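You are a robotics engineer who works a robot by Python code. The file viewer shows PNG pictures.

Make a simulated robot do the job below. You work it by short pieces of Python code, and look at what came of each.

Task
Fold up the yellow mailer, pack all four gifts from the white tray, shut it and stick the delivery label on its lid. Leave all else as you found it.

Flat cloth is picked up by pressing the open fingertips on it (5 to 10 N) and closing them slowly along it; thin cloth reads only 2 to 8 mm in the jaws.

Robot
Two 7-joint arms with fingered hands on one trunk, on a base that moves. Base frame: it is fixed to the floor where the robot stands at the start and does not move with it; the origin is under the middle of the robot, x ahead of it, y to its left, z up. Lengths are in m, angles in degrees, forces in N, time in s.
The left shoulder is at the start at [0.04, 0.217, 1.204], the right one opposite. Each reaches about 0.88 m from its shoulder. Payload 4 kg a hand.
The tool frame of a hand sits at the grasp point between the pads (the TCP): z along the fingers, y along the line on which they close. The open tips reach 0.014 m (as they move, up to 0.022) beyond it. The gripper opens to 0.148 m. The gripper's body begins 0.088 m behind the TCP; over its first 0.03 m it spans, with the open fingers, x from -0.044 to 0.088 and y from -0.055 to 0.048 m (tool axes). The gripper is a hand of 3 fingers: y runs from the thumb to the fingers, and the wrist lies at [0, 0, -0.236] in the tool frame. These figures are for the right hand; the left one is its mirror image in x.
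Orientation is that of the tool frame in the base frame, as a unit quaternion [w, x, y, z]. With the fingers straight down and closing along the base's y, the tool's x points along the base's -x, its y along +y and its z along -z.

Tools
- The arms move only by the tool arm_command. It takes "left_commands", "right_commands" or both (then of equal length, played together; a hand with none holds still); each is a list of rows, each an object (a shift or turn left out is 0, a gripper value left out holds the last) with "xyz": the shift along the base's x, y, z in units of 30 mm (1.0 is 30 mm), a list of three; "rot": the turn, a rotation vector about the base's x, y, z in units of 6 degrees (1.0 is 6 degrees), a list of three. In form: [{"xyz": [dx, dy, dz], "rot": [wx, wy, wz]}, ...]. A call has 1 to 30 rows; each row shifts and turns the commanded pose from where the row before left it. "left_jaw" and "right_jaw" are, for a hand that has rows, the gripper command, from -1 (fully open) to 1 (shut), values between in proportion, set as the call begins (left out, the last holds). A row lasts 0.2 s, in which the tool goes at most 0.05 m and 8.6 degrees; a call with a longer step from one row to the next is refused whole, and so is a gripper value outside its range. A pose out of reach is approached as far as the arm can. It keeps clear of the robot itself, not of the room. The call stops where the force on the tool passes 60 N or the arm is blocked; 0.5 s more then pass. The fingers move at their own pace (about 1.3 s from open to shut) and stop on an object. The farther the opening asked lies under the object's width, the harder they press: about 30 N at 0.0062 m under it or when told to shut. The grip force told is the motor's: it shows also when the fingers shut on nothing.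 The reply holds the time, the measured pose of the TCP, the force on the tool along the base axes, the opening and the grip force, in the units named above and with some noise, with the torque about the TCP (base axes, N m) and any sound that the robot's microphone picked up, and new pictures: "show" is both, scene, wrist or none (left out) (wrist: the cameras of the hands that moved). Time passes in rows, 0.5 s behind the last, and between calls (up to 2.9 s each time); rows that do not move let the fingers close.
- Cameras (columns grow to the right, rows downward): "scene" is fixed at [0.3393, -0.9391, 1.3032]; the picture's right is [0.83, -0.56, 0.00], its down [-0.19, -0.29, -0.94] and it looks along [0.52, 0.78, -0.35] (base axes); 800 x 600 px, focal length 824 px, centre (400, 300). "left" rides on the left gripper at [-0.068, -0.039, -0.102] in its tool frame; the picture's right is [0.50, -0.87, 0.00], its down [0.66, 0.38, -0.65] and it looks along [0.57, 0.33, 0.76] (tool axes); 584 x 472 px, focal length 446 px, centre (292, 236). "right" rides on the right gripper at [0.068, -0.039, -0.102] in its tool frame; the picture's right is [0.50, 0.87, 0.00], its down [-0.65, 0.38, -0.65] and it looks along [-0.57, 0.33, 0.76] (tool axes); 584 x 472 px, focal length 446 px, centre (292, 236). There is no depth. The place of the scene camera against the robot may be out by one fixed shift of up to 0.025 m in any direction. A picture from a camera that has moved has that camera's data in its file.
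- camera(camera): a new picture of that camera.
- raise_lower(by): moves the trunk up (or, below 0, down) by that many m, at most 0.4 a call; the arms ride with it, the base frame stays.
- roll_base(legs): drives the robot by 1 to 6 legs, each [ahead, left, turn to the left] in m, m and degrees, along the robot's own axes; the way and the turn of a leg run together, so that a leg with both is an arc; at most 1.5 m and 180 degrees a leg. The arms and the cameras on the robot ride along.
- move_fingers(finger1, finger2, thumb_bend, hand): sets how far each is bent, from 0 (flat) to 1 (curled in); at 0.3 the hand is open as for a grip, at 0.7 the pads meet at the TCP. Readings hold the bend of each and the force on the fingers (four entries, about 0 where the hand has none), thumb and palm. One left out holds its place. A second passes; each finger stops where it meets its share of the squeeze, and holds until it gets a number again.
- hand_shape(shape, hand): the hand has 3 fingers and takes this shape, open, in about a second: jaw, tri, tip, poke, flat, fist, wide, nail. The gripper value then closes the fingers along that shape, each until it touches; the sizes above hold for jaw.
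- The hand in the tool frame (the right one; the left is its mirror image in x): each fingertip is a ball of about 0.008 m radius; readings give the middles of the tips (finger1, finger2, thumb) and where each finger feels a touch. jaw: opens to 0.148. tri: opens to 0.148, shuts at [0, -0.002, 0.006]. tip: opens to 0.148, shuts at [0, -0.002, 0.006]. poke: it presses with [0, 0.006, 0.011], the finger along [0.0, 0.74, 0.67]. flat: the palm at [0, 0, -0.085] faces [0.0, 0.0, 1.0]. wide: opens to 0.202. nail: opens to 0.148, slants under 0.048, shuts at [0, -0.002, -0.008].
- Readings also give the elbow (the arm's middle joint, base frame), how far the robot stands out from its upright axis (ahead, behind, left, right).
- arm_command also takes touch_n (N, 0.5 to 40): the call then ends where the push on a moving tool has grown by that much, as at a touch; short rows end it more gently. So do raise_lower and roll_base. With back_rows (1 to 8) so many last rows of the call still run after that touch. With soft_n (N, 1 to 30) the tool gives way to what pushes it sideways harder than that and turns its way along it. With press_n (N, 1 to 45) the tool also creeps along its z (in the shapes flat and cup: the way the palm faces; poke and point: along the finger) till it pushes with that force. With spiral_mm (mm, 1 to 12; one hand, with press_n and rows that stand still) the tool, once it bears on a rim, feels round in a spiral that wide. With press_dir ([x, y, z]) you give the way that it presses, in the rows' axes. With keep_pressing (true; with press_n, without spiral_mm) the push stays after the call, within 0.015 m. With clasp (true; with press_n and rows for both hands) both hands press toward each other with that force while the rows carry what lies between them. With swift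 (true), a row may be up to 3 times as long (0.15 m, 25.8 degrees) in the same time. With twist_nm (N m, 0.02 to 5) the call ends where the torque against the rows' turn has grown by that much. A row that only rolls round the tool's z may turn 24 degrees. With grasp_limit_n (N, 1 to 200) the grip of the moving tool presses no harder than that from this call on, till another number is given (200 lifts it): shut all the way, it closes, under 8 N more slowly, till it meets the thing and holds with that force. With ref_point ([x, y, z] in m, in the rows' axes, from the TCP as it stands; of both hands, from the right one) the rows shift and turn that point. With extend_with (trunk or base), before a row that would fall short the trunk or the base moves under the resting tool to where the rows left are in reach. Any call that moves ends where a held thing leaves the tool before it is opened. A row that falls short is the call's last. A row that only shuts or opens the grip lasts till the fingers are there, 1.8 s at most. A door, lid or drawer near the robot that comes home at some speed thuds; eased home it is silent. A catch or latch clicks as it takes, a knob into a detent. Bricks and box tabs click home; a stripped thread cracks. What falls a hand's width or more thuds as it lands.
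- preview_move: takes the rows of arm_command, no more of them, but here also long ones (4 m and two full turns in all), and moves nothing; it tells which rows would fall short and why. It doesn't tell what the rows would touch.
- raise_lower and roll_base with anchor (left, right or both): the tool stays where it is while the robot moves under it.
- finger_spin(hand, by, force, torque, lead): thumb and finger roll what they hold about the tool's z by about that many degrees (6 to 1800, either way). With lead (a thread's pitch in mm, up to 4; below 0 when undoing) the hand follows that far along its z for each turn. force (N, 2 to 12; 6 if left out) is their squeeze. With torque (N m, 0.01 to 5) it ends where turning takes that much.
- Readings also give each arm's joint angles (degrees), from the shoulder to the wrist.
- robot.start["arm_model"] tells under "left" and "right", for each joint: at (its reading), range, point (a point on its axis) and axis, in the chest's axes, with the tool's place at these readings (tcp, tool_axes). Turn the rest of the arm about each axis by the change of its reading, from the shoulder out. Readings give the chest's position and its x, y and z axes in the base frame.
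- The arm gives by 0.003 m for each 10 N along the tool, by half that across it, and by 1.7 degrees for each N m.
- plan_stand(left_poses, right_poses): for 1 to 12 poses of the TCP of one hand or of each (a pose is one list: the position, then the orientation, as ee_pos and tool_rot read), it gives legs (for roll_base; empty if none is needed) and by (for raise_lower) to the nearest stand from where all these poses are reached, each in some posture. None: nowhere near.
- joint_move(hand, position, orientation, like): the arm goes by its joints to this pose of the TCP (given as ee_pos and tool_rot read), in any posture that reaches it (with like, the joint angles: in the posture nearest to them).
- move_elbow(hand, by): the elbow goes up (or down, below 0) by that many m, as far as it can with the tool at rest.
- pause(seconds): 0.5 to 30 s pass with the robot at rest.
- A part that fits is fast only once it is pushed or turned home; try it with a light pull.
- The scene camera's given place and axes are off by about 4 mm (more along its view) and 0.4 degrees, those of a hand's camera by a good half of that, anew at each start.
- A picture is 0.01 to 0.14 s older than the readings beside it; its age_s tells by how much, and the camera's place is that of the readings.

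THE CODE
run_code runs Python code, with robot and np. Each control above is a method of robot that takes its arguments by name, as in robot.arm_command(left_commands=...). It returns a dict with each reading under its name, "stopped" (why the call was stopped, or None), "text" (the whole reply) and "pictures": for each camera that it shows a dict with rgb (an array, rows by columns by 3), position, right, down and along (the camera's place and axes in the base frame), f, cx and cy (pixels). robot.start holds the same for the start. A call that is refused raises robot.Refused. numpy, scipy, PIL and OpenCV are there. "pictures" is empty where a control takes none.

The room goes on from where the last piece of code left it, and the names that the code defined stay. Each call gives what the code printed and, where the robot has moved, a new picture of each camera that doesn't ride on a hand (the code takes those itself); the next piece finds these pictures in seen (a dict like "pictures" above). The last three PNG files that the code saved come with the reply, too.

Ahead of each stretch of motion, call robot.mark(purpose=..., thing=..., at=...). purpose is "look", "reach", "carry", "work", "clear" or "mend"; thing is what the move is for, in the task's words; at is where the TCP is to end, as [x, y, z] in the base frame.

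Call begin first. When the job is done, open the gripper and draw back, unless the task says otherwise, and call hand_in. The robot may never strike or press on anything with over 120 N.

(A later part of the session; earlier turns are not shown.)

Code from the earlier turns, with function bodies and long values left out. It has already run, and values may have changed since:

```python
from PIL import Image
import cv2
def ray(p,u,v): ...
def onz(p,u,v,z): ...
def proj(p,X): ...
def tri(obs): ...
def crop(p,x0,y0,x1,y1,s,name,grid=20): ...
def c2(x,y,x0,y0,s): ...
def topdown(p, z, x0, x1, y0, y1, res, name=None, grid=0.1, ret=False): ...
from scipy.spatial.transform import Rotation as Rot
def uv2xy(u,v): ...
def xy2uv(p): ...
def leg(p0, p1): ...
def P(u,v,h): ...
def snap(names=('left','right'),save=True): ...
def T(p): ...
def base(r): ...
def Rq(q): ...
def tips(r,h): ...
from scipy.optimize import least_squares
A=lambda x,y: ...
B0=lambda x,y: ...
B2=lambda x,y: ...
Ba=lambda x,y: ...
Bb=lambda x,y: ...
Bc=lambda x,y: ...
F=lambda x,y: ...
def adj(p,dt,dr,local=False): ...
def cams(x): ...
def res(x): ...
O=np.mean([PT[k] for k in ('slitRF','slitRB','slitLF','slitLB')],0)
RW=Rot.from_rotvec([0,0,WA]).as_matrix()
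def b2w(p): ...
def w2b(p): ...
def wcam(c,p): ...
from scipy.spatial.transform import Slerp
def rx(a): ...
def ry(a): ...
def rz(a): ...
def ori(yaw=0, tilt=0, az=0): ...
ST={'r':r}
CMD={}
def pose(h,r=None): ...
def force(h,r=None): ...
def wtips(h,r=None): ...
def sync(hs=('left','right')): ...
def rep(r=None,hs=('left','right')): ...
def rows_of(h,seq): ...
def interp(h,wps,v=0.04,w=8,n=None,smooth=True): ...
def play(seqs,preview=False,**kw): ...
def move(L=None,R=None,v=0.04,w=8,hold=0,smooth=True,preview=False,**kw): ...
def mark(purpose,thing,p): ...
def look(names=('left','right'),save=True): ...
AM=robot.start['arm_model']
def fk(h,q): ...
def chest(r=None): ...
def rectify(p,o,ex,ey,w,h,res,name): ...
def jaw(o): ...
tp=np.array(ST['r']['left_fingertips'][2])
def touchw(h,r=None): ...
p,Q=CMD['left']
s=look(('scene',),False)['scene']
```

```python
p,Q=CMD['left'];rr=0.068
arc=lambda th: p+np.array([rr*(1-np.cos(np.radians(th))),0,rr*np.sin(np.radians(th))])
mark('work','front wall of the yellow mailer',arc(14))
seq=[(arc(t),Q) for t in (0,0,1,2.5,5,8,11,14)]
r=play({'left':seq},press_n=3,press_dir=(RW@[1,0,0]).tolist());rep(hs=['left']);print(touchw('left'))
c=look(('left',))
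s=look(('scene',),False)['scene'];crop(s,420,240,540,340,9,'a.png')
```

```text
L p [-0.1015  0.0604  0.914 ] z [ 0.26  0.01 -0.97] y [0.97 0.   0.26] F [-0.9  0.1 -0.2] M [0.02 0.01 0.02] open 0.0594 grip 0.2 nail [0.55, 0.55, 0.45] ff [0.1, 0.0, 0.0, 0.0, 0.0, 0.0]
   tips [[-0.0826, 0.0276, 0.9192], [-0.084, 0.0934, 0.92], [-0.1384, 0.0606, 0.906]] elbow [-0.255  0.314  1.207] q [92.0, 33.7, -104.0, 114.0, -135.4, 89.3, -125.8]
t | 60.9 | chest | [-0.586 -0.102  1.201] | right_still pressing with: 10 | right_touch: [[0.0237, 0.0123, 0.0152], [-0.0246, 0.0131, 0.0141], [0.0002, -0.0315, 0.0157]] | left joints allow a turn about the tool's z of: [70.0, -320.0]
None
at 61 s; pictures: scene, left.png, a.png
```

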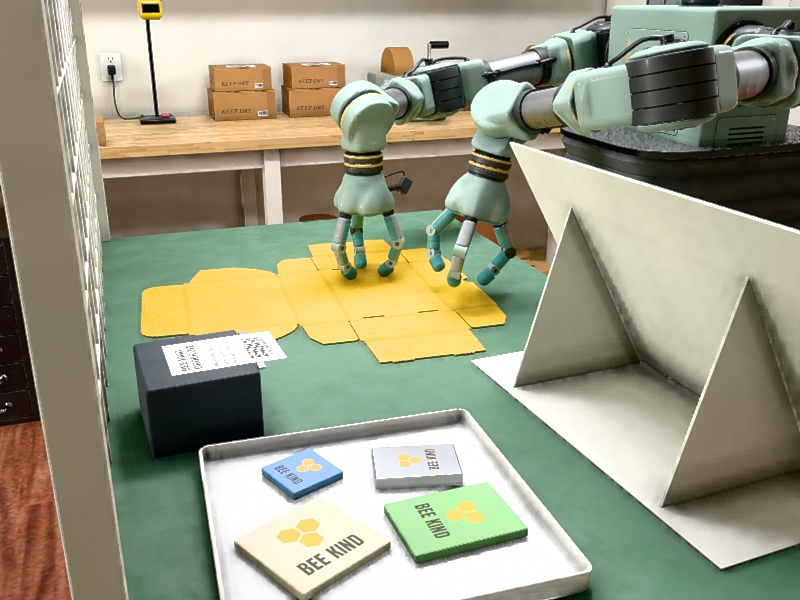

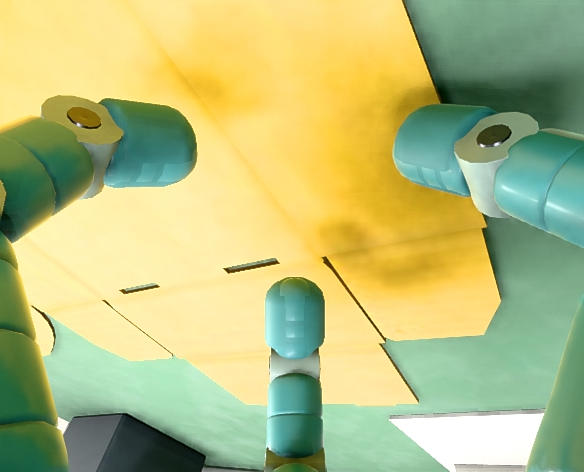

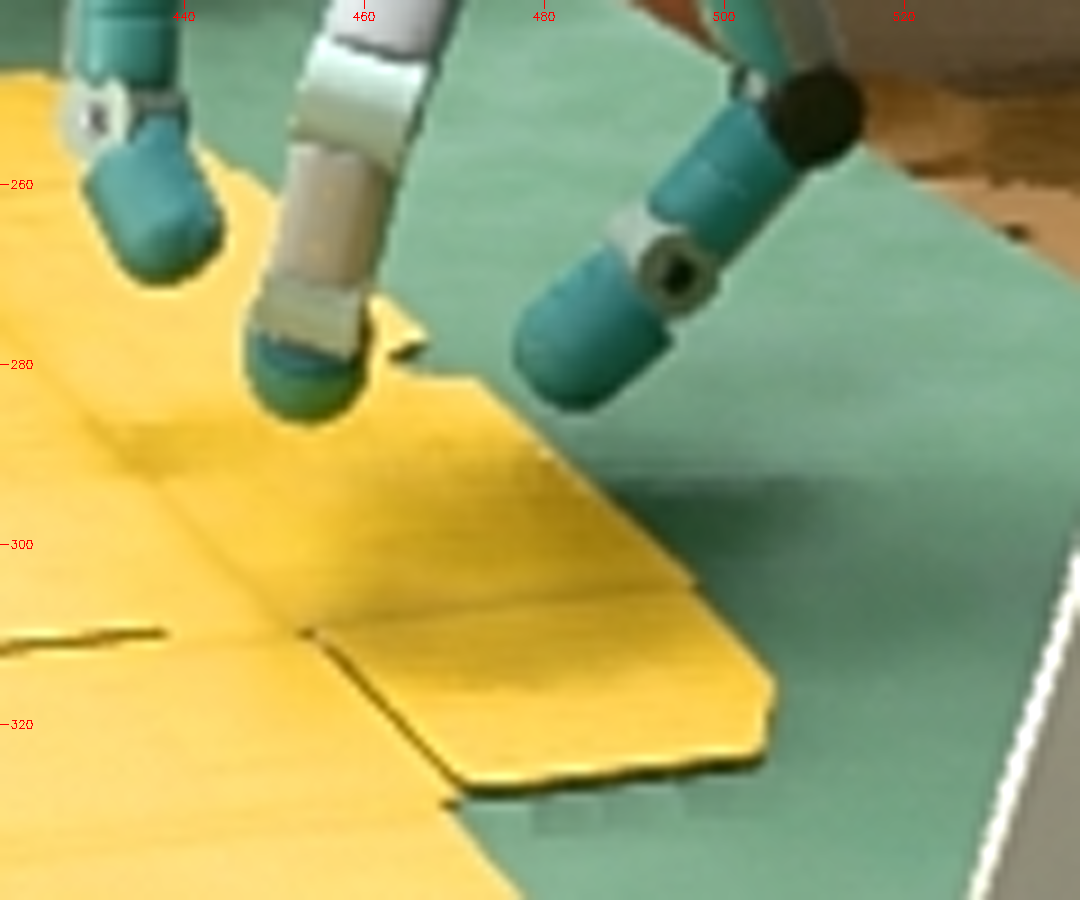

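```python
def ony(p,u,v,y):
    o,d=ray(p,u,v); return o+d*(y-o[1])/d[1]
def onx(p,u,v,x):
    o,d=ray(p,u,v); return o+d*(x-o[0])/d[0]
k=lambda x,y:c2(x,y,420,240,9)
j1=ony(s,*k(817,119),0.0606+0.009);j2=ony(s,*k(676,272),0.0606+0.009);t_=ony(s,*k(574,352),0.0606)
print(j1,j2,t_,wtips('left')[2])
d=t_-j2;print(np.degrees(np.arctan2(d[0],-d[2])),np.linalg.norm(d[[0,2]]));d=j2-j1;print(np.degrees(np.arctan2(d[0],-d[2])),np.linalg.norm(d[[0,2]]))
e1=ony(s,*k(608,246),0.0606);e2=ony(s,*k(520,322),0.0606);d=e2-e1;print(np.degrees(np.arctan2(d[0],-d[2])))
# earlier picture (nail, 0.025, tilt 6)
k=lambda x,y:c2(x,y,300,180,4.5)
j1=ony(s,*k(995,390),0.0537+0.009);j2=ony(s,*k(936,473),0.0537+0.009);t_=ony(s,*k(868,482),0.0537);print(j1,j2,t_)
d=t_-j2;print(np.degrees(np.arctan2(d[0],-d[2])),np.linalg.norm(d[[0,2]]));d=j2-j1;print(np.degrees(np.arctan2(d[0],-d[2])),np.linalg.norm(d[[0,2]]))
```

```text
[-0.1777  0.0696  0.9435] [-0.1542  0.0696  0.9194] [-0.1405  0.0606  0.9039] [-0.1384  0.0606  0.906 ]
41.367799760629204 0.02067023530305258
44.255108710034165 0.03368358830748346
51.70642224490366
[-0.1984  0.0627  0.9188] [-0.1788  0.0627  0.8916] [-0.1584  0.0537  0.8872]
78.06852077614136 0.020849841827930583
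35.75308403160266 0.033587090680705076
at 61 s; pictures: none, as the robot has not moved
```

```python
Q=ori(-90,40,0);tp=np.array([-0.0004,-0.0376,-0.001])
mark('reach','front wall of the yellow mailer',np.array([-0.153,0.06,0.888])-Q@tp)
move(L=[(np.array([-0.154,0.06,0.894])-Q@tp,Q)],v=0.02,w=7)
move(L=[(np.array([-0.154,0.06,0.882])-Q@tp,Q)],v=0.0015,smooth=False,touch_n=2.5);rep(hs=['left']);print(touchw('left'))
p,_=CMD['left']
mark('work','front wall of the yellow mailer',p+[0.016,0,0])
move(L=[(p+[0.001,0,-0.0005],None),(p+[0.016,0,-0.0005],None)],v=0.001,smooth=False,touch_n=6);rep(hs=['left']);print(touchw('left'))
c=look(('left',))
s=look(('scene',),False)['scene'];crop(s,420,240,540,340,9,'a.png')
```

```text
L p [-0.1183  0.0639  0.9093] z [ 0.58  0.   -0.82] y [ 0.82 -0.    0.58] F [ 0.5 -0.3 -0.3] M [ 0.02 -0.    0.  ] open 0.0594 grip 0.1 nail [0.55, 0.55, 0.45] ff [0.0, 0.0, 0.0, 0.0, 0.0, 0.0]
   tips [[-0.1025, 0.0311, 0.9208], [-0.1038, 0.0969, 0.9209], [-0.1501, 0.0642, 0.889]] elbow [-0.246  0.258  1.301] q [110.4, 22.7, -139.9, 132.0, -164.6, 73.6, -74.1]
t | 64.9 | chest | [-0.586 -0.102  1.202] | right_still pressing with: 10 | right_touch: [[0.0233, 0.0127, 0.0149], [-0.0237, 0.0114, 0.0149], -] | left joints allow a turn about the tool's z of: [100.0, -260.0]
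None
L p [-0.1083  0.0637  0.9088] z [ 0.57  0.   -0.82] y [ 0.82 -0.    0.57] F [-1.6  0.6  0.2] M [0.   0.03 0.01] open 0.0597 grip 0.0 nail [0.55, 0.55, 0.46] ff [0.1, 0.0, 0.0, 0.0, 1.1, 0.0]
   tips [[-0.0923, 0.0309, 0.92], [-0.0937, 0.0967, 0.9203], [-0.139, 0.0636, 0.8884]] elbow [-0.246  0.283  1.274] q [106.0, 27.1, -133.0, 129.5, -162.3, 76.6, -84.1]
t | 68.7 | chest | [-0.586 -0.102  1.202] | left_touch: [-, -, [-0.0043, -0.0366, 0.0083]] | right_still pressing with: 10 | right_touch: [[0.0237, 0.0125, 0.0148], [-0.0236, 0.0137, 0.0146], [0.0024, -0.0311, 0.0152]] | left joints allow a turn about the tool's z of: [100.0, -260.0] | stopped in row 17 (left hand): the force on the tool changed by as much as was asked; the commanded pose now lies on the row's line, as far along as the tool got
[None, None, [-0.1338, 0.0595, 0.8812]]
at 69 s; pictures: scene, left.png, a.png
```

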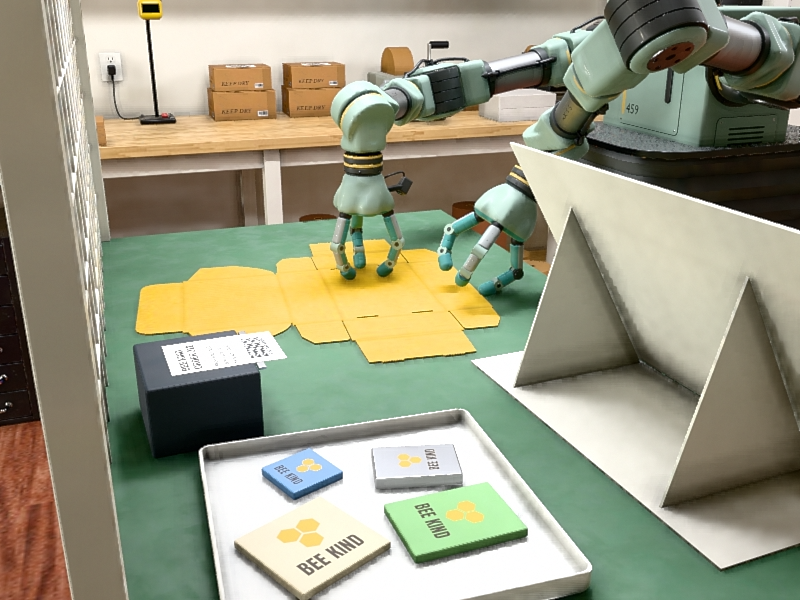

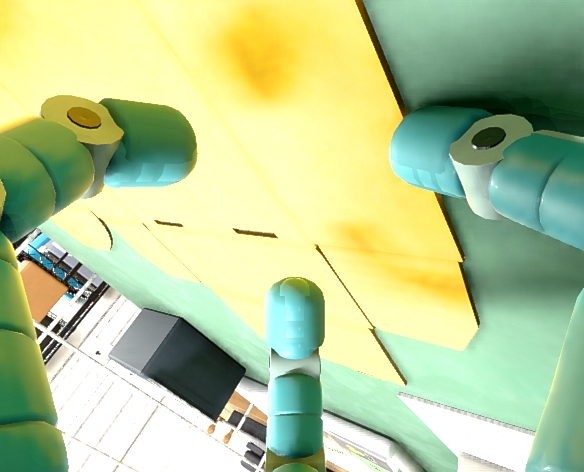

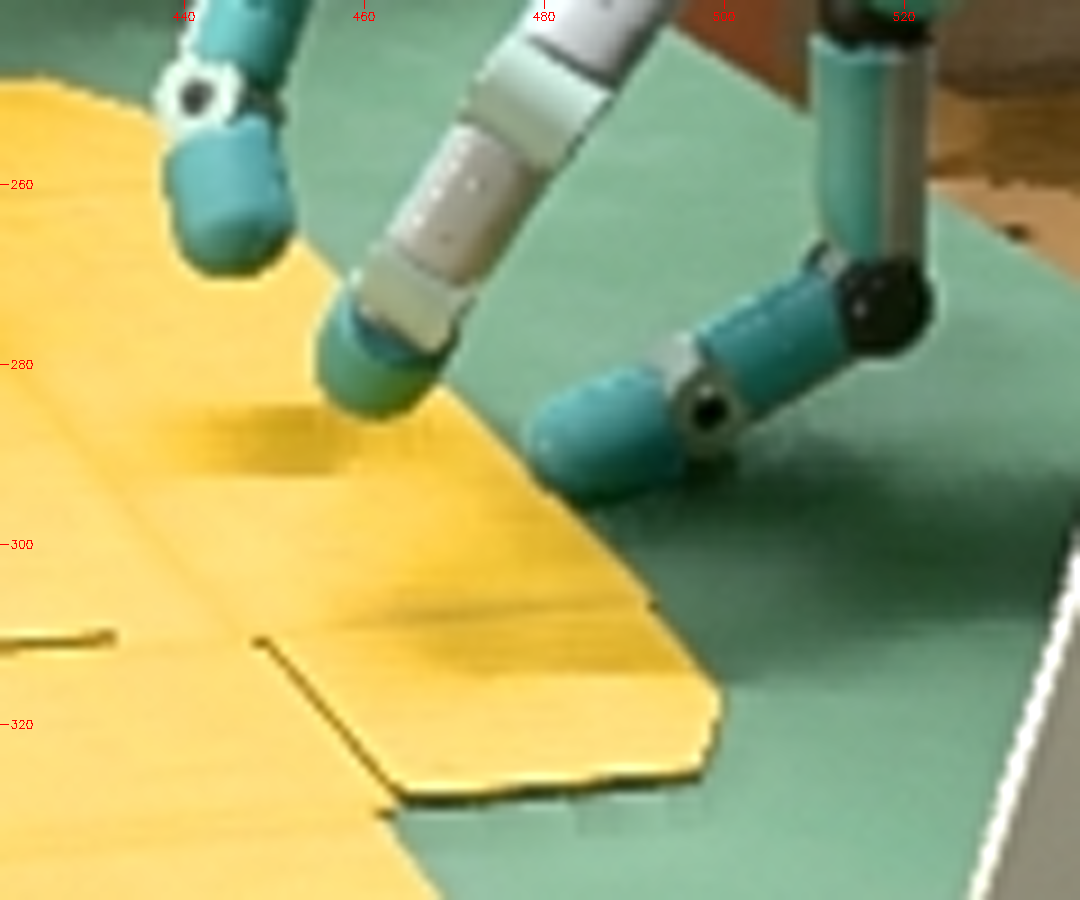

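```python
sync(['left']);p,Q=CMD['left']
mark('mend','front wall of the yellow mailer',p+[0.004,0,-0.002])
move(L=[(p+[-0.006,0,0],None)],v=0.004)
r=play({'left':[CMD['left']]*5},press_n=3,press_dir=[0,0,-1]);rep(hs=['left']);print(touchw('left'))
p,Q=CMD['left']
seq=[(p+[0.001*i,0,0],Q) for i in range(1,11)]
r=play({'left':seq},press_n=3,press_dir=[0,0,-1]);rep(hs=['left']);print(touchw('left'))
c=look(('left',))
s=look(('scene',),False)['scene'];crop(s,420,240,540,340,9,'a.png')
```

```text
L p [-0.1149  0.0633  0.9068] z [ 0.57  0.01 -0.82] y [ 0.82 -0.01  0.57] F [-0.1  1.2  4.1] M [0.03 0.14 0.01] open 0.0596 grip 0.1 nail [0.55, 0.55, 0.46] ff [0.0, 0.0, 0.0, 0.0, 4.1, 0.0]
   tips [[-0.0991, 0.0304, 0.918], [-0.1004, 0.0962, 0.9186], [-0.1454, 0.0634, 0.8861]] elbow [-0.246  0.275  1.281] q [107.1, 25.3, -135.5, 130.7, -163.8, 76.5, -80.7]
t | 71.6 | chest | [-0.587 -0.103  1.201] | left_mean force: [-0.03, -0.49, 2.66] | left_touch: [-, -, [-0.0016, -0.0404, 0.0063]] | right_mean force: [-0.16, -0.27, 9.33] | right_still pressing with: 10 | right_touch: [[0.0242, 0.0118, 0.0148], [-0.0235, 0.011, 0.0151], [0.0019, -0.0299, 0.0153]] | left joints allow a turn about the tool's z of: [100.0, -260.0]
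[None, None, [-0.1445, 0.062, 0.8785]]
L p [-0.1063  0.0629  0.9098] z [ 0.57  0.01 -0.82] y [ 0.82 -0.01  0.57] F [-5.3  0.6  3.9] M [ 0.01  0.28 -0.01] open 0.0596 grip 0.1 nail [0.55, 0.55, 0.44] ff [0.1, 0.0, 0.0, 0.0, 6.5, 0.0]
   tips [[-0.0904, 0.03, 0.9209], [-0.0917, 0.0958, 0.9215], [-0.139, 0.0625, 0.8885]] elbow [-0.245  0.276  1.283] q [107.3, 25.5, -135.0, 128.9, -161.8, 74.6, -81.9]
t | 74.3 | chest | [-0.588 -0.102  1.202] | left_touch: [-, -, [0.0003, -0.0372, 0.0064]] | right_still pressing with: 10 | right_touch: [[0.0237, 0.0123, 0.015], [-0.0234, 0.0141, 0.0158], [0.0005, -0.03, 0.0149]] | left joints allow a turn about the tool's z of: [100.0, -270.0]
[None, None, [-0.1332, 0.0634, 0.8833]]
at 74 s; pictures: scene, left.png, a.png
```

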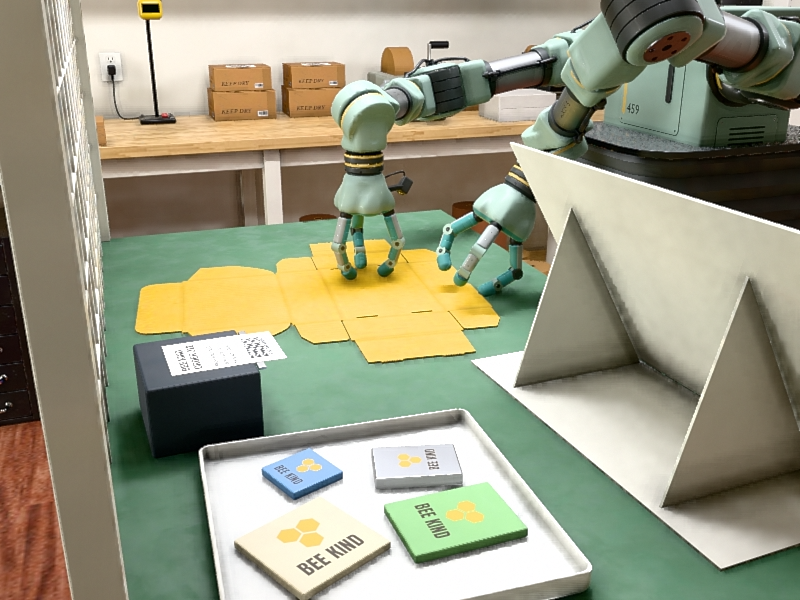

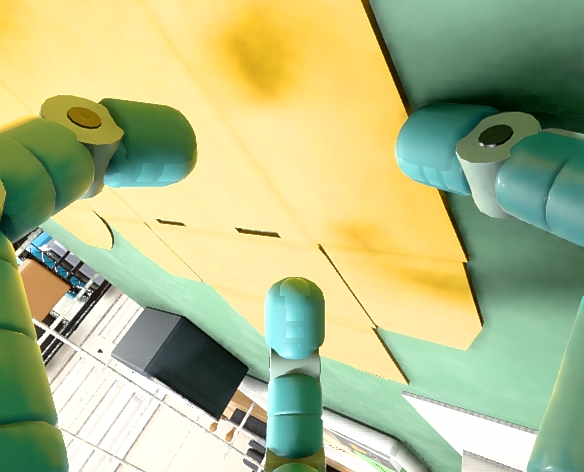

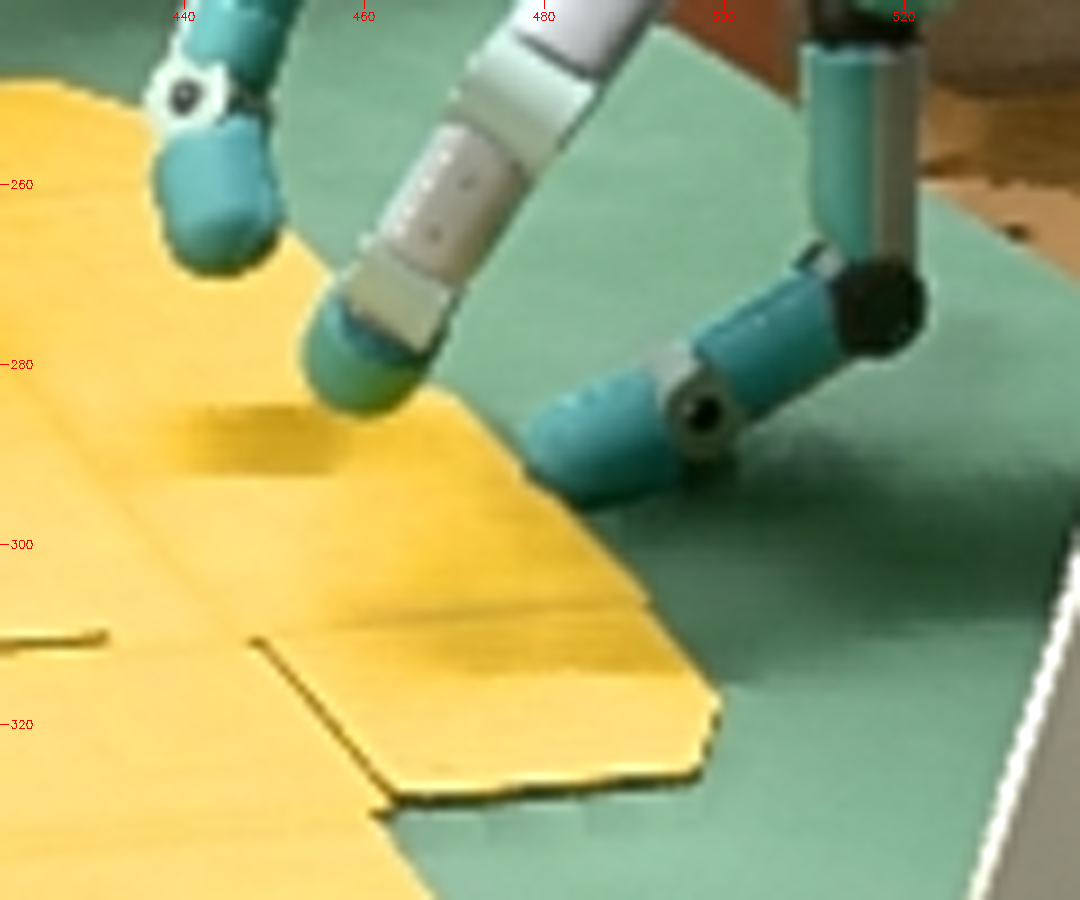

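```python
p,Q=CMD['left'];rr=0.068
arc=lambda th: p+np.array([0.0008+rr*(1-np.cos(np.radians(th))),0,rr*np.sin(np.radians(th))])
mark('work','front wall of the yellow mailer',arc(8))
seq=[(arc(t),Q) for t in (0,0.5,1,2,3,4.5,6,8)]
r=play({'left':seq},press_n=5,press_dir=(RW@[1,0,0]).tolist());rep(hs=['left']);print(touchw('left'))
c=look(('left',))
s=look(('scene',),False)['scene'];crop(s,420,240,540,340,9,'a.png')
```

```text
L p [-0.1017  0.063   0.9184] z [ 0.57  0.01 -0.82] y [ 0.82 -0.    0.57] F [ 0.2 -0.   0.4] M [-0.01 -0.    0.  ] open 0.0596 grip 0.0 nail [0.55, 0.55, 0.46] ff [0.1, 0.0, 0.0, 0.1, 0.1, 0.0]
   tips [[-0.0857, 0.0301, 0.9296], [-0.0873, 0.0959, 0.9302], [-0.132, 0.0636, 0.8988]] elbow [-0.25   0.276  1.292] q [108.5, 25.7, -134.6, 128.8, -160.6, 74.3, -82.5]
t | 76.5 | chest | [-0.586 -0.102  1.201] | right_still pressing with: 10 | right_touch: [[0.0243, 0.012, 0.015], [-0.0238, 0.0117, 0.0142], [0.0009, -0.03, 0.0149]] | left joints allow a turn about the tool's z of: [100.0, -270.0]
None
at 77 s; pictures: scene, left.png, a.png
```

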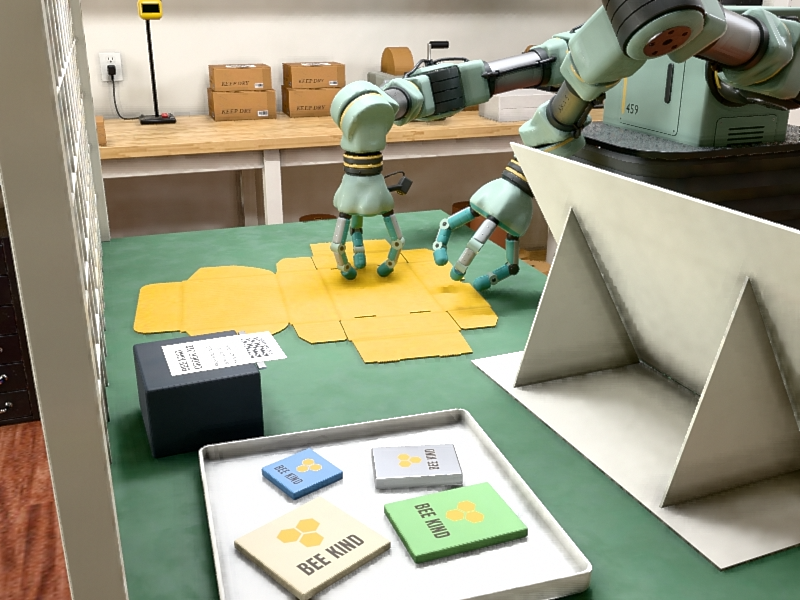

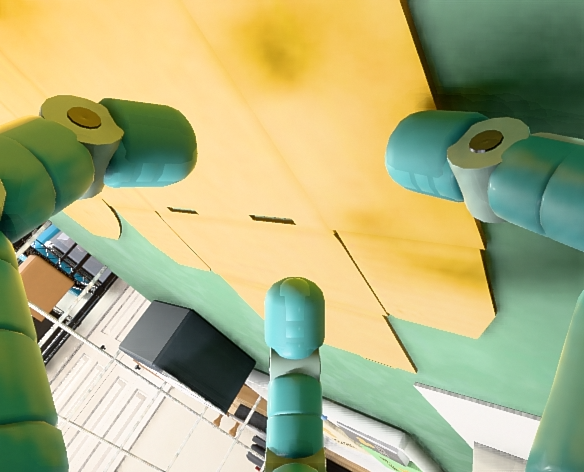

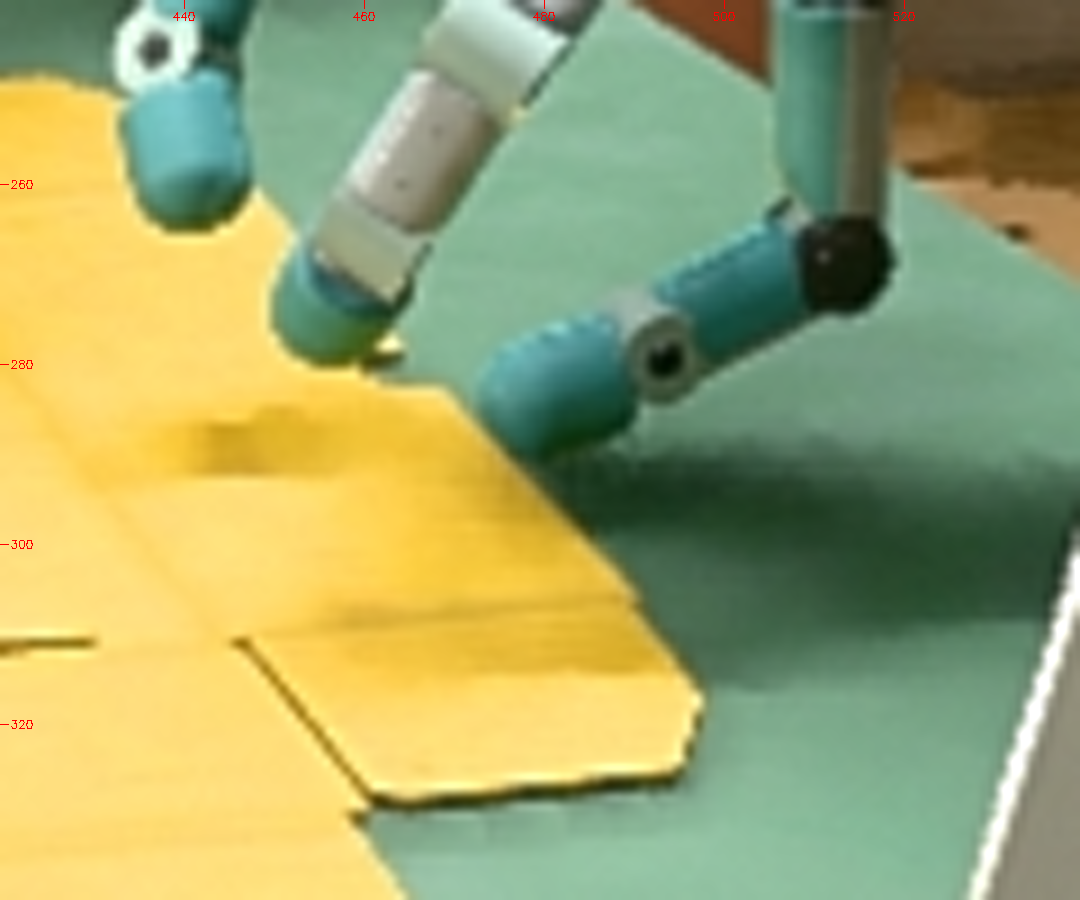

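```python
oldO,oldRW=O.copy(),RW.copy()
cmdb={h:(w2b(CMD[h][0]),RW@CMD[h][1]) for h in CMD}
O=w2b([-0.2425,-0.448,0]);WA=np.radians(165.85);RW=Rot.from_rotvec([0,0,WA]).as_matrix()
for h in CMD: CMD[h]=(b2w(cmdb[h][0]),RW.T@cmdb[h][1])
ZT=0.8797;ZB=0.882
def o2n(p): return b2w(np.asarray(p,float)@oldRW.T+oldO)
print('sign',o2n([-0.2273,0.2605,0.88]),o2n([-0.0405,0.287,0.88]),o2n([-0.0855,0.2658,1.14]),o2n([-0.1352,0.6709,1.14]))
print('edges',o2n([-0.3029,0.4754,0]),o2n([-0.265,-0.0777,0]),o2n([-0.2586,-0.1956,0]),o2n([-0.094,-0.4388,0]),o2n([0.123,-0.4235,0]))
D_=0.074;W_=0.115
def Hm(Rm,t): M=np.eye(4);M[:3,:3]=Rm;M[:3,3]=t;return M
def child(M,t,az,ang): return M@Hm(rz(az)@ry(-ang),t)   # local x runs away from the hinge, z is the inside
DEF=dict(x=0,y=0,yaw=0,z=ZB,roll=0,pitch=0,F=0,B=0,lid=0,tuck=0,dL=0,dR=0,eFL=0,eFR=0,eBL=0,eBR=0,L=0,R=0,iL=0,iR=0)
def frames(s):
    s={**DEF,**s};f={}
    b=f['base']=Hm(rz(s['yaw'])@ry(s['pitch'])@rx(s['roll']),[s['x'],s['y'],s['z']])
    f['F']=child(b,[-D_,0,0],180,s['F']);f['B']=child(b,[D_,0,0],0,s['B'])
    f['eFR']=child(f['F'],[0,0.1125,0],90,s['eFR']);f['eFL']=child(f['F'],[0,-0.1125,0],-90,s['eFL'])
    f['eBL']=child(f['B'],[0,0.1125,0],90,s['eBL']);f['eBR']=child(f['B'],[0,-0.1125,0],-90,s['eBR'])
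    f['lid']=child(f['B'],[0.0695,0,0],0,s['lid']);f['tuck']=child(f['lid'],[0.1435,0,0],0,s['tuck'])
    f['dL']=child(f['lid'],[0,0.106,0],90,s['dL']);f['dR']=child(f['lid'],[0,-0.106,0],-90,s['dR'])
    for k,sg in(('L',1),('R',-1)):
        f[k]=child(b,[0,sg*W_,0],90*sg,s[k]);f['s'+k]=child(f[k],[0.069,0,0],0,s['i'+k]/2);f['i'+k]=child(f['s'+k],[0.0063,0,0],0,s['i'+k]/2)
    return f
ear=np.array([(0,.003),(.067,.003),(.070,.006),(.070,.050),(.046,.063),(0,.066)])
dust=np.array([(0,.001),(.012,.004),(.025,.012),(.04,.03),(.058,.063),(.058,.117),(0,.138)])
POLY={'base':[(-D_,-W_),(D_,-W_),(D_,W_),(-D_,W_)],
'F':[(0,-.114),(.068,-.114),(.068,-.01),(.061,-.007),(.058,0),(.061,.007),(.068,.01),(.068,.114),(0,.114)],
'B':[(0,-.114),(.0695,-.114),(.0695,.114),(0,.114)],'lid':[(0,-.106),(.1435,-.106),(.1435,.106),(0,.106)],
'tuck':[(0,-.101),(.044,-.101),(.058,-.095),(.064,-.081),(.064,.081),(.058,.095),(.044,.101),(0,.101)],
'eFR':ear*[1,-1],'eBL':ear*[1,-1],'eFL':ear,'eBR':ear,'dL':dust*[1,-1],'dR':dust}
for k in'LR':
    POLY[k]=[(0,-.0745),(.069,-.0745),(.069,.0745),(0,.0745)];POLY['s'+k]=[(0,-.072),(.0063,-.072),(.0063,.072),(0,.072)]
    POLY['i'+k]=[(0,-.0715),(.066,-.068),(.066,-.053),(.069,-.052),(.069,-.025),(.066,-.024),(.066,.024),(.069,.025),(.069,.052),(.066,.053),(.066,.068),(0,.0715)]
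def pt(M,x,y,z=0): return (M@[x,y,z,1])[:3]
def polys(s):
    f=frames(s);return {k:np.array([pt(f[k],*p) for p in POLY[k]]) for k in POLY}
def overlay(p,s,name,box=None,sc=2,col=(255,0,0)):
    H,W2=p['rgb'].shape[:2];x0,y0,x1,y1=box or (0,0,W2,H)
    im=cv2.resize(p['rgb'][y0:y1,x0:x1],None,fx=sc,fy=sc,interpolation=cv2.INTER_CUBIC).copy()
    for k,q in polys(s).items():
        for a,b in zip(q,np.roll(q,-1,0)):
            g=a+(b-a)*np.linspace(0,1,12)[:,None];g=g[(g-p['position'])@p['along']>0.02]
            if len(g)>1: cv2.polylines(im,[np.round(((proj(p,g)-[x0,y0]+.5)*sc-.5)*16).astype(np.int32)],False,col,1,cv2.LINE_AA,4)
    Image.fromarray(im).save(name)
def masks(p):
    h=cv2.cvtColor(p['rgb'],cv2.COLOR_RGB2HSV).astype(int)
    yel=(h[...,0]>=15)&(h[...,0]<=32)&(h[...,1]>70)&(h[...,2]>90)
    grn=(h[...,0]>=50)&(h[...,0]<=82)&(h[...,1]>30)&(h[...,2]>50)
    return yel,grn
def sil(p,s,sc=2):
    H,W2=p['rgb'].shape[:2];m=np.zeros((H*sc,W2*sc),np.uint8)
    for k,q in polys(s).items():
        g=np.vstack([a+(b-a)*np.linspace(0,1,6)[:,None] for a,b in zip(q,np.roll(q,-1,0))]);g=g[(g-p['position'])@p['along']>0.02]
        if len(g)>2: cv2.fillPoly(m,[np.round(((proj(p,g)+.5)*sc-.5)*16).astype(np.int32)],255,cv2.LINE_8,4)
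    return cv2.resize(m,(W2,H),interpolation=cv2.INTER_AREA)/255.
from scipy.optimize import minimize
def fit(cams_,s,keys,roi=None):
    Ms=[masks(p) for p in cams_]
    sc=np.array([0.004 if k in'xyz' else 2.0 if k in('yaw','roll','pitch') else 6.0 for k in keys]);x0=np.array([{**DEF,**s}[k] for k in keys],float)
    def cost(x):
        t={**s,**dict(zip(keys,x0+x*sc))};e=0
        for p,(y,g) in zip(cams_,Ms):
            m=sil(p,t);e+=m[g].sum()-m[y].sum()
        return e
    n=len(keys);o=minimize(cost,np.zeros(n),method='Nelder-Mead',options=dict(initial_simplex=np.vstack([np.zeros(n),np.eye(n)]),xatol=0.03,fatol=0.5,maxfev=120*n))
    return {**s,**{k:round(float(v),4) for k,v in zip(keys,x0+o.x*sc)}}
s=look(('scene',),False)['scene']
c0=o2n([0.005,0,0]);BX=fit([s],dict(x=c0[0],y=c0[1],yaw=-7),['x','y','yaw']);print(BX)
overlay(s,BX,'a.png',(120,220,520,380),3);rep();print(b2w([*base(ST['r'])[:2],0]),base(ST['r'])[2]-165.85)
```

```text
sign [0.0615 0.706  0.88  ] [0.2496 0.7202 0.88  ] [0.2033 0.702  1.14  ] [0.1802 1.1095 1.14  ]
edges [0.0001 0.9254 0.    ] [0.0018 0.371  0.    ] [0.0004 0.2529 0.    ] [ 0.1488 -0.0005  0.    ] [0.3663 0.0005 0.    ]
{'x': 0.2774, 'y': 0.4317, 'yaw': -6.4051}
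L p [0.1739 0.5007 0.9184] z [ 0.57 -0.03 -0.82] y [ 0.82 -0.06  0.57] F [ 0.2 -0.   0.4] M [-0.01 -0.    0.  ] open 0.0596 grip 0.0 nail [0.55, 0.55, 0.46] ff [0.1, 0.0, 0.0, 0.1, 0.1, 0.0]
   tips [[0.1877, 0.4669, 0.9296], [0.1905, 0.5326, 0.9302], [0.1437, 0.5033, 0.8988]] elbow [0.04  0.723 1.292] q [108.5, 25.7, -134.6, 128.8, -160.6, 74.3, -82.5]
R p [0.277  0.3614 0.8988] z [ 0.  0. -1.] y [0.07 1.   0.  ] F [ 0.4 -1.   9.8] M [-0.03  0.08 -0.02] open 0.0405 grip 0.0 jaw [0.59, 0.59, 0.59] ff [4.5, 1.8, 0.0, 0.1, 4.3, 0.0]
   tips [[0.254, 0.378, 0.8924], [0.3021, 0.3741, 0.8923], [0.2745, 0.3332, 0.893]] elbow [0.074 0.158 1.14 ] q [79.5, 3.3, -81.2, 55.9, -139.0, 110.0, 110.1]
t | 76.5 | chest | [-0.321  0.368  1.201] | right_still pressing with: 10 | right_touch: [[0.0243, 0.012, 0.015], [-0.0238, 0.0117, 0.0142], [0.0009, -0.03, 0.0149]] | left joints allow a turn about the tool's z of: [100.0, -270.0]
[-0.3269  0.3657  0.    ] 0.25
at 77 s; pictures: a.png
```

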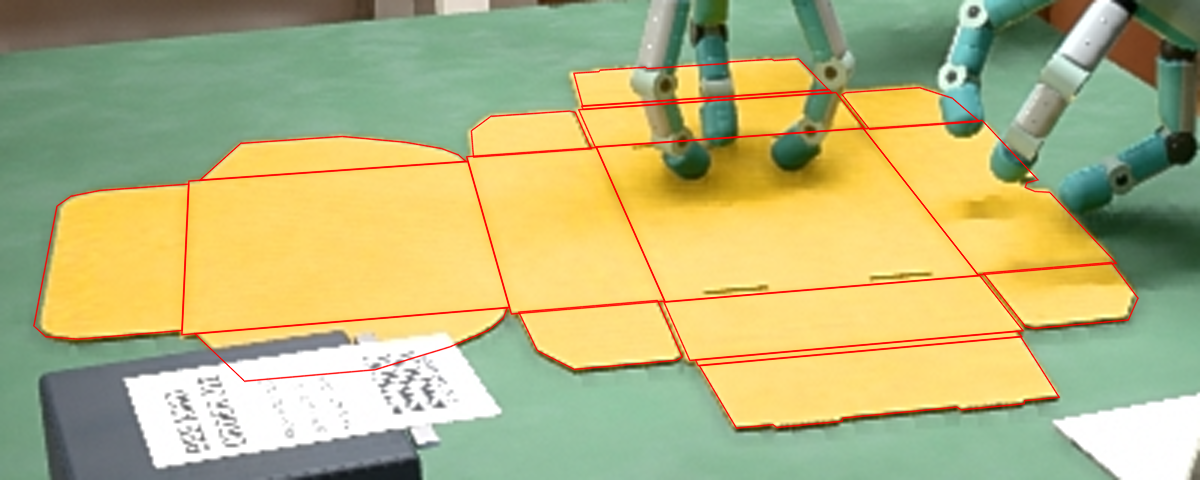

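```python
def bframe(s): return frames(s)['base']
def carry_pose(h,s0,s1):
    p,Q=pose(h);M=bframe(s1)@np.linalg.inv(bframe(s0));return (M@np.r_[p,1])[:3],M[:3,:3]@Q
tgt=dict(x=0.11,y=0.122,yaw=-10)
sync();p,Q=carry_pose('right',BX,tgt);print(p)
mark('carry','yellow mailer (slide to the table corner)',p)
move(R=[(p,Q)],v=0.022,press_n=9,press_dir=[0,0,-1]);rep(hs=['right'])
c=look(('scene','right'),False);BX=fit([c['scene'],c['right']],tgt,['x','y','yaw']);print(BX)
overlay(c['scene'],BX,'a.png',(160,170,520,330),3);overlay(c['right'],BX,'b.png')
```

```text
[0.1052 0.0518 0.8988]
R p [0.1043 0.0508 0.8982] z [ 0.01  0.01 -1.  ] y [0.12 0.99 0.01] F [2.9 3.8 9.7] M [ 0.09  0.09 -0.07] open 0.0418 grip 0.1 jaw [0.59, 0.59, 0.58] ff [5.9, 1.0, 0.0, 0.0, 2.2, 0.1]
   tips [[0.0823, 0.0687, 0.8918], [0.13, 0.0621, 0.8918], [0.1002, 0.0228, 0.8923]] elbow [-0.093 -0.153  1.141] q [70.1, 61.1, -76.7, 115.3, -135.6, 108.9, 115.4]
t | 80.9 | chest | [-0.322  0.367  1.201] | right_touch: [[0.0252, 0.0104, 0.0154], [-0.0245, 0.0127, 0.0151], [0.0019, -0.0307, 0.0147]] | right joints allow a turn about the tool's z of: [80.0, -300.0]
{'x': 0.1466, 'y': 0.2073, 'yaw': -2.5604}
at 81 s; pictures: scene, a.png, b.png
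```

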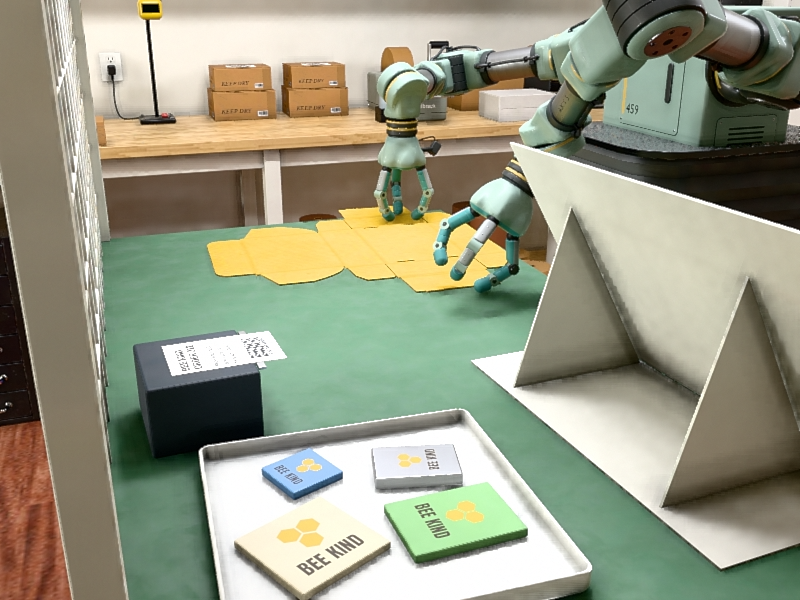

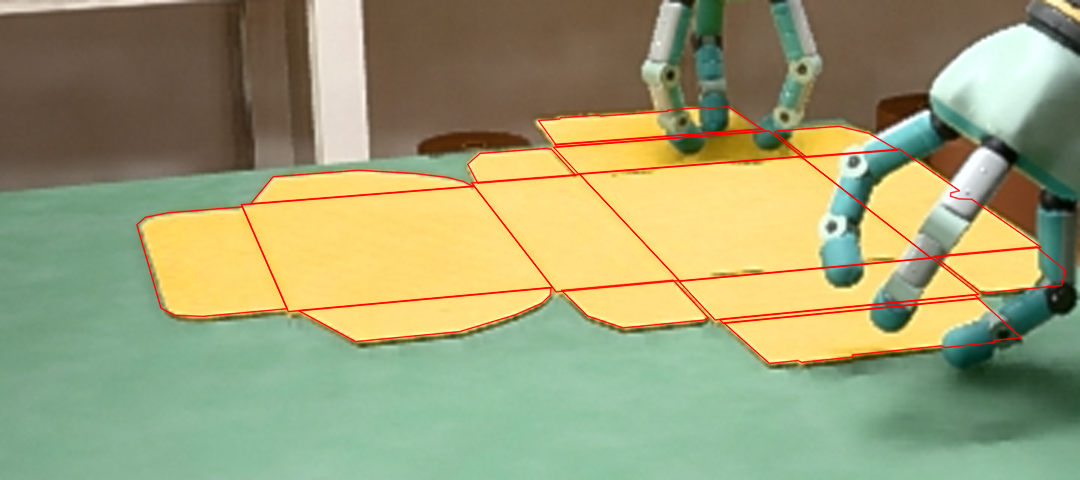

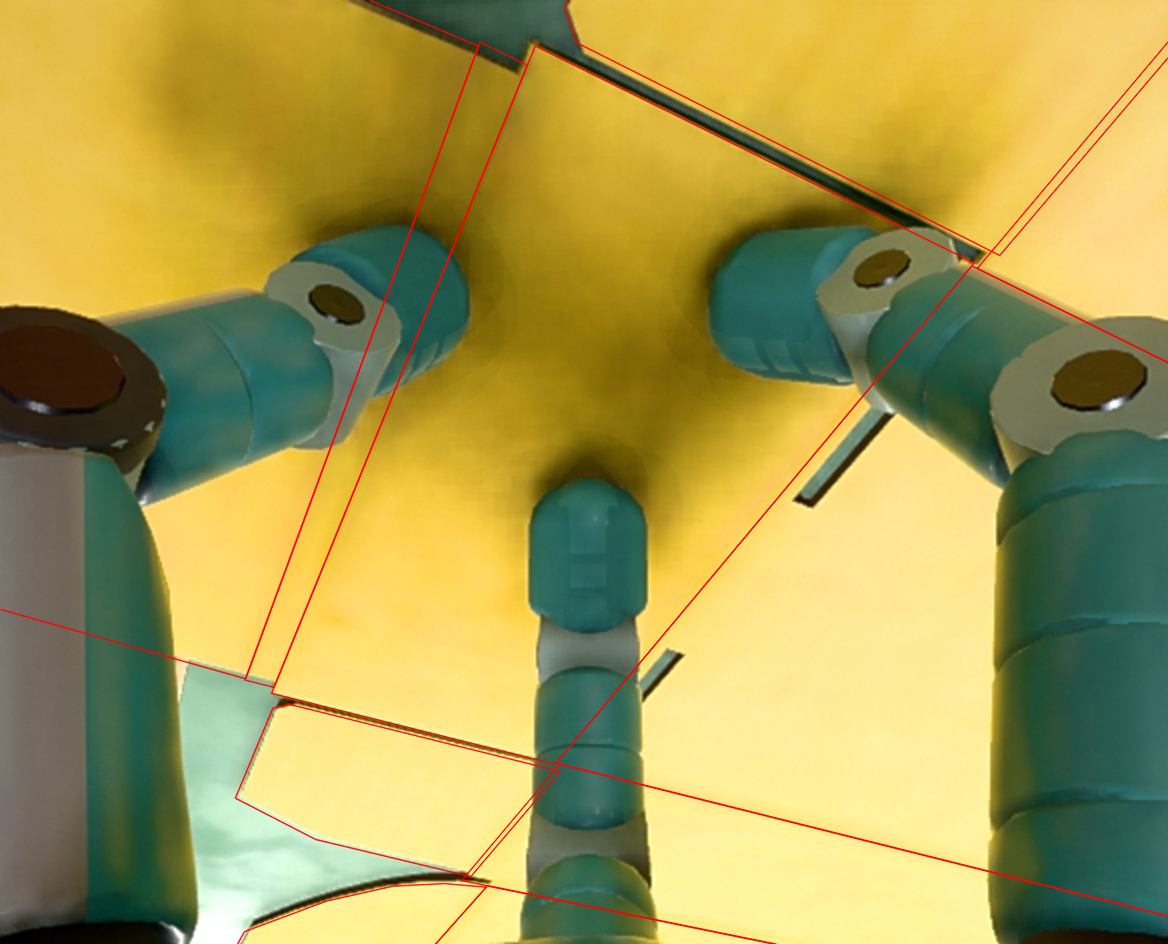

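```python
def chest_at(x,y,h,z=1.203): return np.array([x,y,z])+rz(h)@[0.005,0,0],rz(h)
def ik(h,p,Q,q0,ch=None,wl=1.0):
    cp,cR=ch or chest();pl=cR.T@(np.asarray(p)-cp);Ql=cR.T@Q;rg=np.array(AM[h]['range']);q0=np.clip(np.array(q0,float),rg[:,0]+.5,rg[:,1]-.5)
    mid=rg.mean(1);half=(rg[:,1]-rg[:,0])/2
    def f(q):
        a,B,_=fk(h,q);return np.r_[(a-pl)*1000,np.degrees(Rot.from_matrix(B@Ql.T).as_rotvec())*2,(q-q0)*0.01,wl*0.5*((q-mid)/half)**5]
    o=least_squares(f,q0,bounds=(rg[:,0],rg[:,1]),max_nfev=60);a,B,pts=fk(h,o.x)
    return o.x,np.linalg.norm(o.fun[:6]),cp+pts@cR.T
def track(h,wps,q0,ch=None,start=None,show=True,n=4):
    q=np.array(q0,float);cp,cR=ch or chest();a,B,_=fk(h,q);cur=start or (cp+cR@a,cR@B)
    for p,Q in wps:
        sl=Slerp([0,1],Rot.from_matrix([cur[1],Q]));worst=0
        for t in np.linspace(0,1,n+1)[1:]:
            q,e,pts=ik(h,cur[0]+(np.array(p)-cur[0])*t,sl(t).as_matrix(),q,ch);worst=max(worst,e)
        cur=(np.array(p,float),Q)
        if show: print(h[0],np.round(p,3),'err %.1f'%worst,'q',q.round(0),'elb',pts[3].round(2),'wr',pts[5].round(2))
    return q
def tool(z,y):
    z=np.array(z,float);z/=np.linalg.norm(z);y=np.array(y,float);y=y-z*(y@z);y/=np.linalg.norm(y);return np.stack([np.cross(y,z),y,z],1)
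qL=ST['r']['left_joint angles'];qR=ST['r']['right_joint angles']
for stand in [(-0.33,-0.25,40)]:
    ch=chest_at(*stand);print(stand)
    mid_=ch[0]+ch[1]@[0.42,0.12,-0.15]
    track('left',[(mid_,ori(20)),(mid_,ori(110)),((0.10,0.2,0.9),ori(170)),((0.08,0.13,0.9),ori(170,20,0))],qL,ch)
    Qb=lambda th,tl=75: ry(-th)@ori(0,tl,90)
    q=track('right',[((0.28,-0.06,0.88),Qb(0)),((0.26,-0.01,0.96),Qb(45)),((0.18,0,0.99),Qb(90)),((0.14,0,0.98),Qb(115))],qR,ch)
    q=track('right',[((0.0,-0.08,1.05),ori(20,30,45)),((-0.0,0.06,0.89),ori(20,35,-10)),((0.08,0.06,0.95),ori(20,35,-10)),((0.09,-0.10,0.89),ori(-10,35,80)),((0.09,0,0.93),ori(-10))],q,ch)
```

```text
(-0.33, -0.25, 40)
l [-0.082  0.115  1.053] err 0.0 q [ 111.   32. -101.  114. -105.  100.  -61.] elb [-0.31  0.27  1.31] wr [-0.08  0.12  1.29]
l [-0.082  0.115  1.053] err 0.0 q [ 106.   33.  -95.  114. -110.  107.   27.] elb [-0.31  0.27  1.29] wr [-0.08  0.12  1.29]
l [0.1 0.2 0.9] err 0.0 q [  87.    9.  -99.   54. -116.   97.   56.] elb [-0.18  0.2   1.18] wr [0.1  0.2  1.14]
l [0.08 0.13 0.9 ] err 0.0 q [  83.   23.  -96.   95. -130.   77.   94.] elb [-0.25  0.25  1.16] wr [-0.    0.13  1.12]
r [ 0.28 -0.06  0.88] err 0.0 q [ 23.  45. -27.  83. -75.  44.  96.] elb [ 0.1  -0.5   0.97] wr [ 0.28 -0.29  0.94]
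r [ 0.26 -0.01  0.96] err 0.0 q [  25.   45.  -31.  103. -113.   26.  106.] elb [ 0.1  -0.49  0.97] wr [ 0.22 -0.24  1.  ]
r [0.18 0.   0.99] err 0.0 q [  10.   31.  -19.  119. -145.   28.   77.] elb [ 0.02 -0.47  0.9 ] wr [ 0.12 -0.23  0.99]
r [0.14 0.   0.98] err 0.0 q [   4.   27.  -19.  119. -135.   18.   42.] elb [-0.02 -0.48  0.88] wr [ 0.08 -0.23  0.95]
r [ 0.   -0.08  1.05] err 138.9 q [ -37.  -23.  -16.  144. -164.   24.   61.] elb [-0.39 -0.39  0.92] wr [-0.16 -0.24  0.98]
r [-0.    0.06  0.89] err 144.6 q [ -23.  -23.  -12.  117. -164.   25.   45.] elb [-0.33 -0.34  0.88] wr [-0.13 -0.15  0.89]
r [0.08 0.06 0.95] err 151.0 q [ -10.  -23.   -3.  120. -164.   37.   41.] elb [-0.27 -0.3   0.87] wr [-0.05 -0.15  0.93]
r [ 0.09 -0.1   0.89] err 136.5 q [  27.   46.  -38.  137. -164.  100.  172.] elb [ 0.11 -0.49  0.98] wr [ 0.07 -0.23  1.08]
r [0.09 0.   0.93] err 0.5 q [  72.   22.  -71.  100. -152.  131.  165.] elb [ 0.17 -0.26  1.11] wr [0.09 0.   1.17]
at 81 s; pictures: none, as the robot has not moved
```

```python
mark('reach','yellow mailer (go to its corner side)',(0.22,0.46,1.0))
sync()
move(L=[((0.19,0.49,0.97),ori(-70,22,0)),((0.22,0.46,1.0),ori(5))],R=[((0.12,0.05,0.96),ori(-10)),((0.19,0.06,1.02),ori(-30,25,50))],left_jaw=jaw(0.125),right_jaw=jaw(0.06));rep()
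def wbase(): 
    b=base(ST['r']);p=b2w([b[0],b[1],0]);return (p[0],p[1],(b[2]-np.degrees(WA)+180)%360-180)
def drive(*stands,**kw):
    ps=[wbase()]+list(stands);legs=[leg(a,b) for a,b in zip(ps,ps[1:])];print(legs)
    ST['r']=robot.roll_base(legs=legs,**kw);sync();print('base',np.round(wbase(),3),ST['r']['stopped'])
mark('reach','yellow mailer (go to its corner side)',(0.07,0.19,1.0))
drive((-0.33,-0.20,35));rep()
c=look()
```

```text
L p [0.2217 0.4611 0.9984] z [ 0.  0. -1.] y [-0.09  1.    0.  ] F [-0.2  1.4 -0.1] M [ 0.02 -0.   -0.01] open 0.1235 grip 0.0 nail [0.37, 0.36, 0.37] ff [0.1, 0.1, 0.0, 0.1, 0.0, 0.0]
   tips [[0.2798, 0.5017, 0.9921], [0.1587, 0.4903, 0.9927], [0.2278, 0.3915, 0.993]] elbow [0.055 0.685 1.29 ] q [106.5, 20.3, -110.6, 85.5, -100.6, 91.8, -51.9]
R p [0.1884 0.0584 1.0161] z [ 0.27  0.32 -0.91] y [0.45 0.79 0.41] F [-0.3 -0.4  0.2] M [-0.01 -0.03  0.01] open 0.0609 grip 0.2 jaw [0.54, 0.53, 0.54] ff [0.0, 0.0, 0.0, 0.0, 0.0, 0.0]
   tips [[0.1704, 0.0926, 1.0167], [0.227, 0.0583, 1.0209], [0.1732, 0.0299, 0.9948]] elbow [-0.104 -0.165  1.155] q [69.6, 63.0, -56.0, 106.5, -121.4, 99.9, 130.2]
t | 85.2 | chest | [-0.319  0.366  1.202] | left joints allow a turn about the tool's z of: [120.0, -230.0] | right joints allow a turn about the tool's z of: [70.0, -310.0]
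[[-0.1769, -0.5465, 34.75]]
base [-0.328 -0.188 34.25 ] None
L p [0.0713 0.1942 1.0002] z [ 0.  0. -1.] y [-0.63  0.78 -0.  ] F [-0.9 -0.5  0.6] M [0.   0.02 0.03] open 0.1235 grip 0.1 nail [0.37, 0.36, 0.37] ff [0.0, 0.0, 0.0, 0.0, 0.0, 0.0]
   tips [[0.0967, 0.2604, 0.9938], [0.0028, 0.1831, 0.9944], [0.1154, 0.1401, 0.995]] elbow [-0.191  0.286  1.289] q [106.5, 20.3, -110.6, 85.6, -100.6, 91.8, -51.8]
R p [ 0.2711 -0.1565  1.0159] z [ 0.04  0.42 -0.91] y [-0.07  0.91  0.41] F [ 0.2 -0.5  0. ] M [-0.02 -0.    0.01] open 0.0609 grip 0.0 jaw [0.54, 0.53, 0.54] ff [0.0, 0.0, 0.1, 0.0, 0.0, 0.0]
   tips [[0.237, -0.1384, 1.0165], [0.303, -0.1348, 1.0207], [0.2747, -0.1886, 0.9946]] elbow [ 0.154 -0.503  1.153] q [69.6, 63.1, -56.0, 106.5, -121.3, 99.9, 130.2]
t | 89.1 | chest | [-0.322 -0.188  1.201]
at 89 s; pictures: scene, left.png, right.png
```

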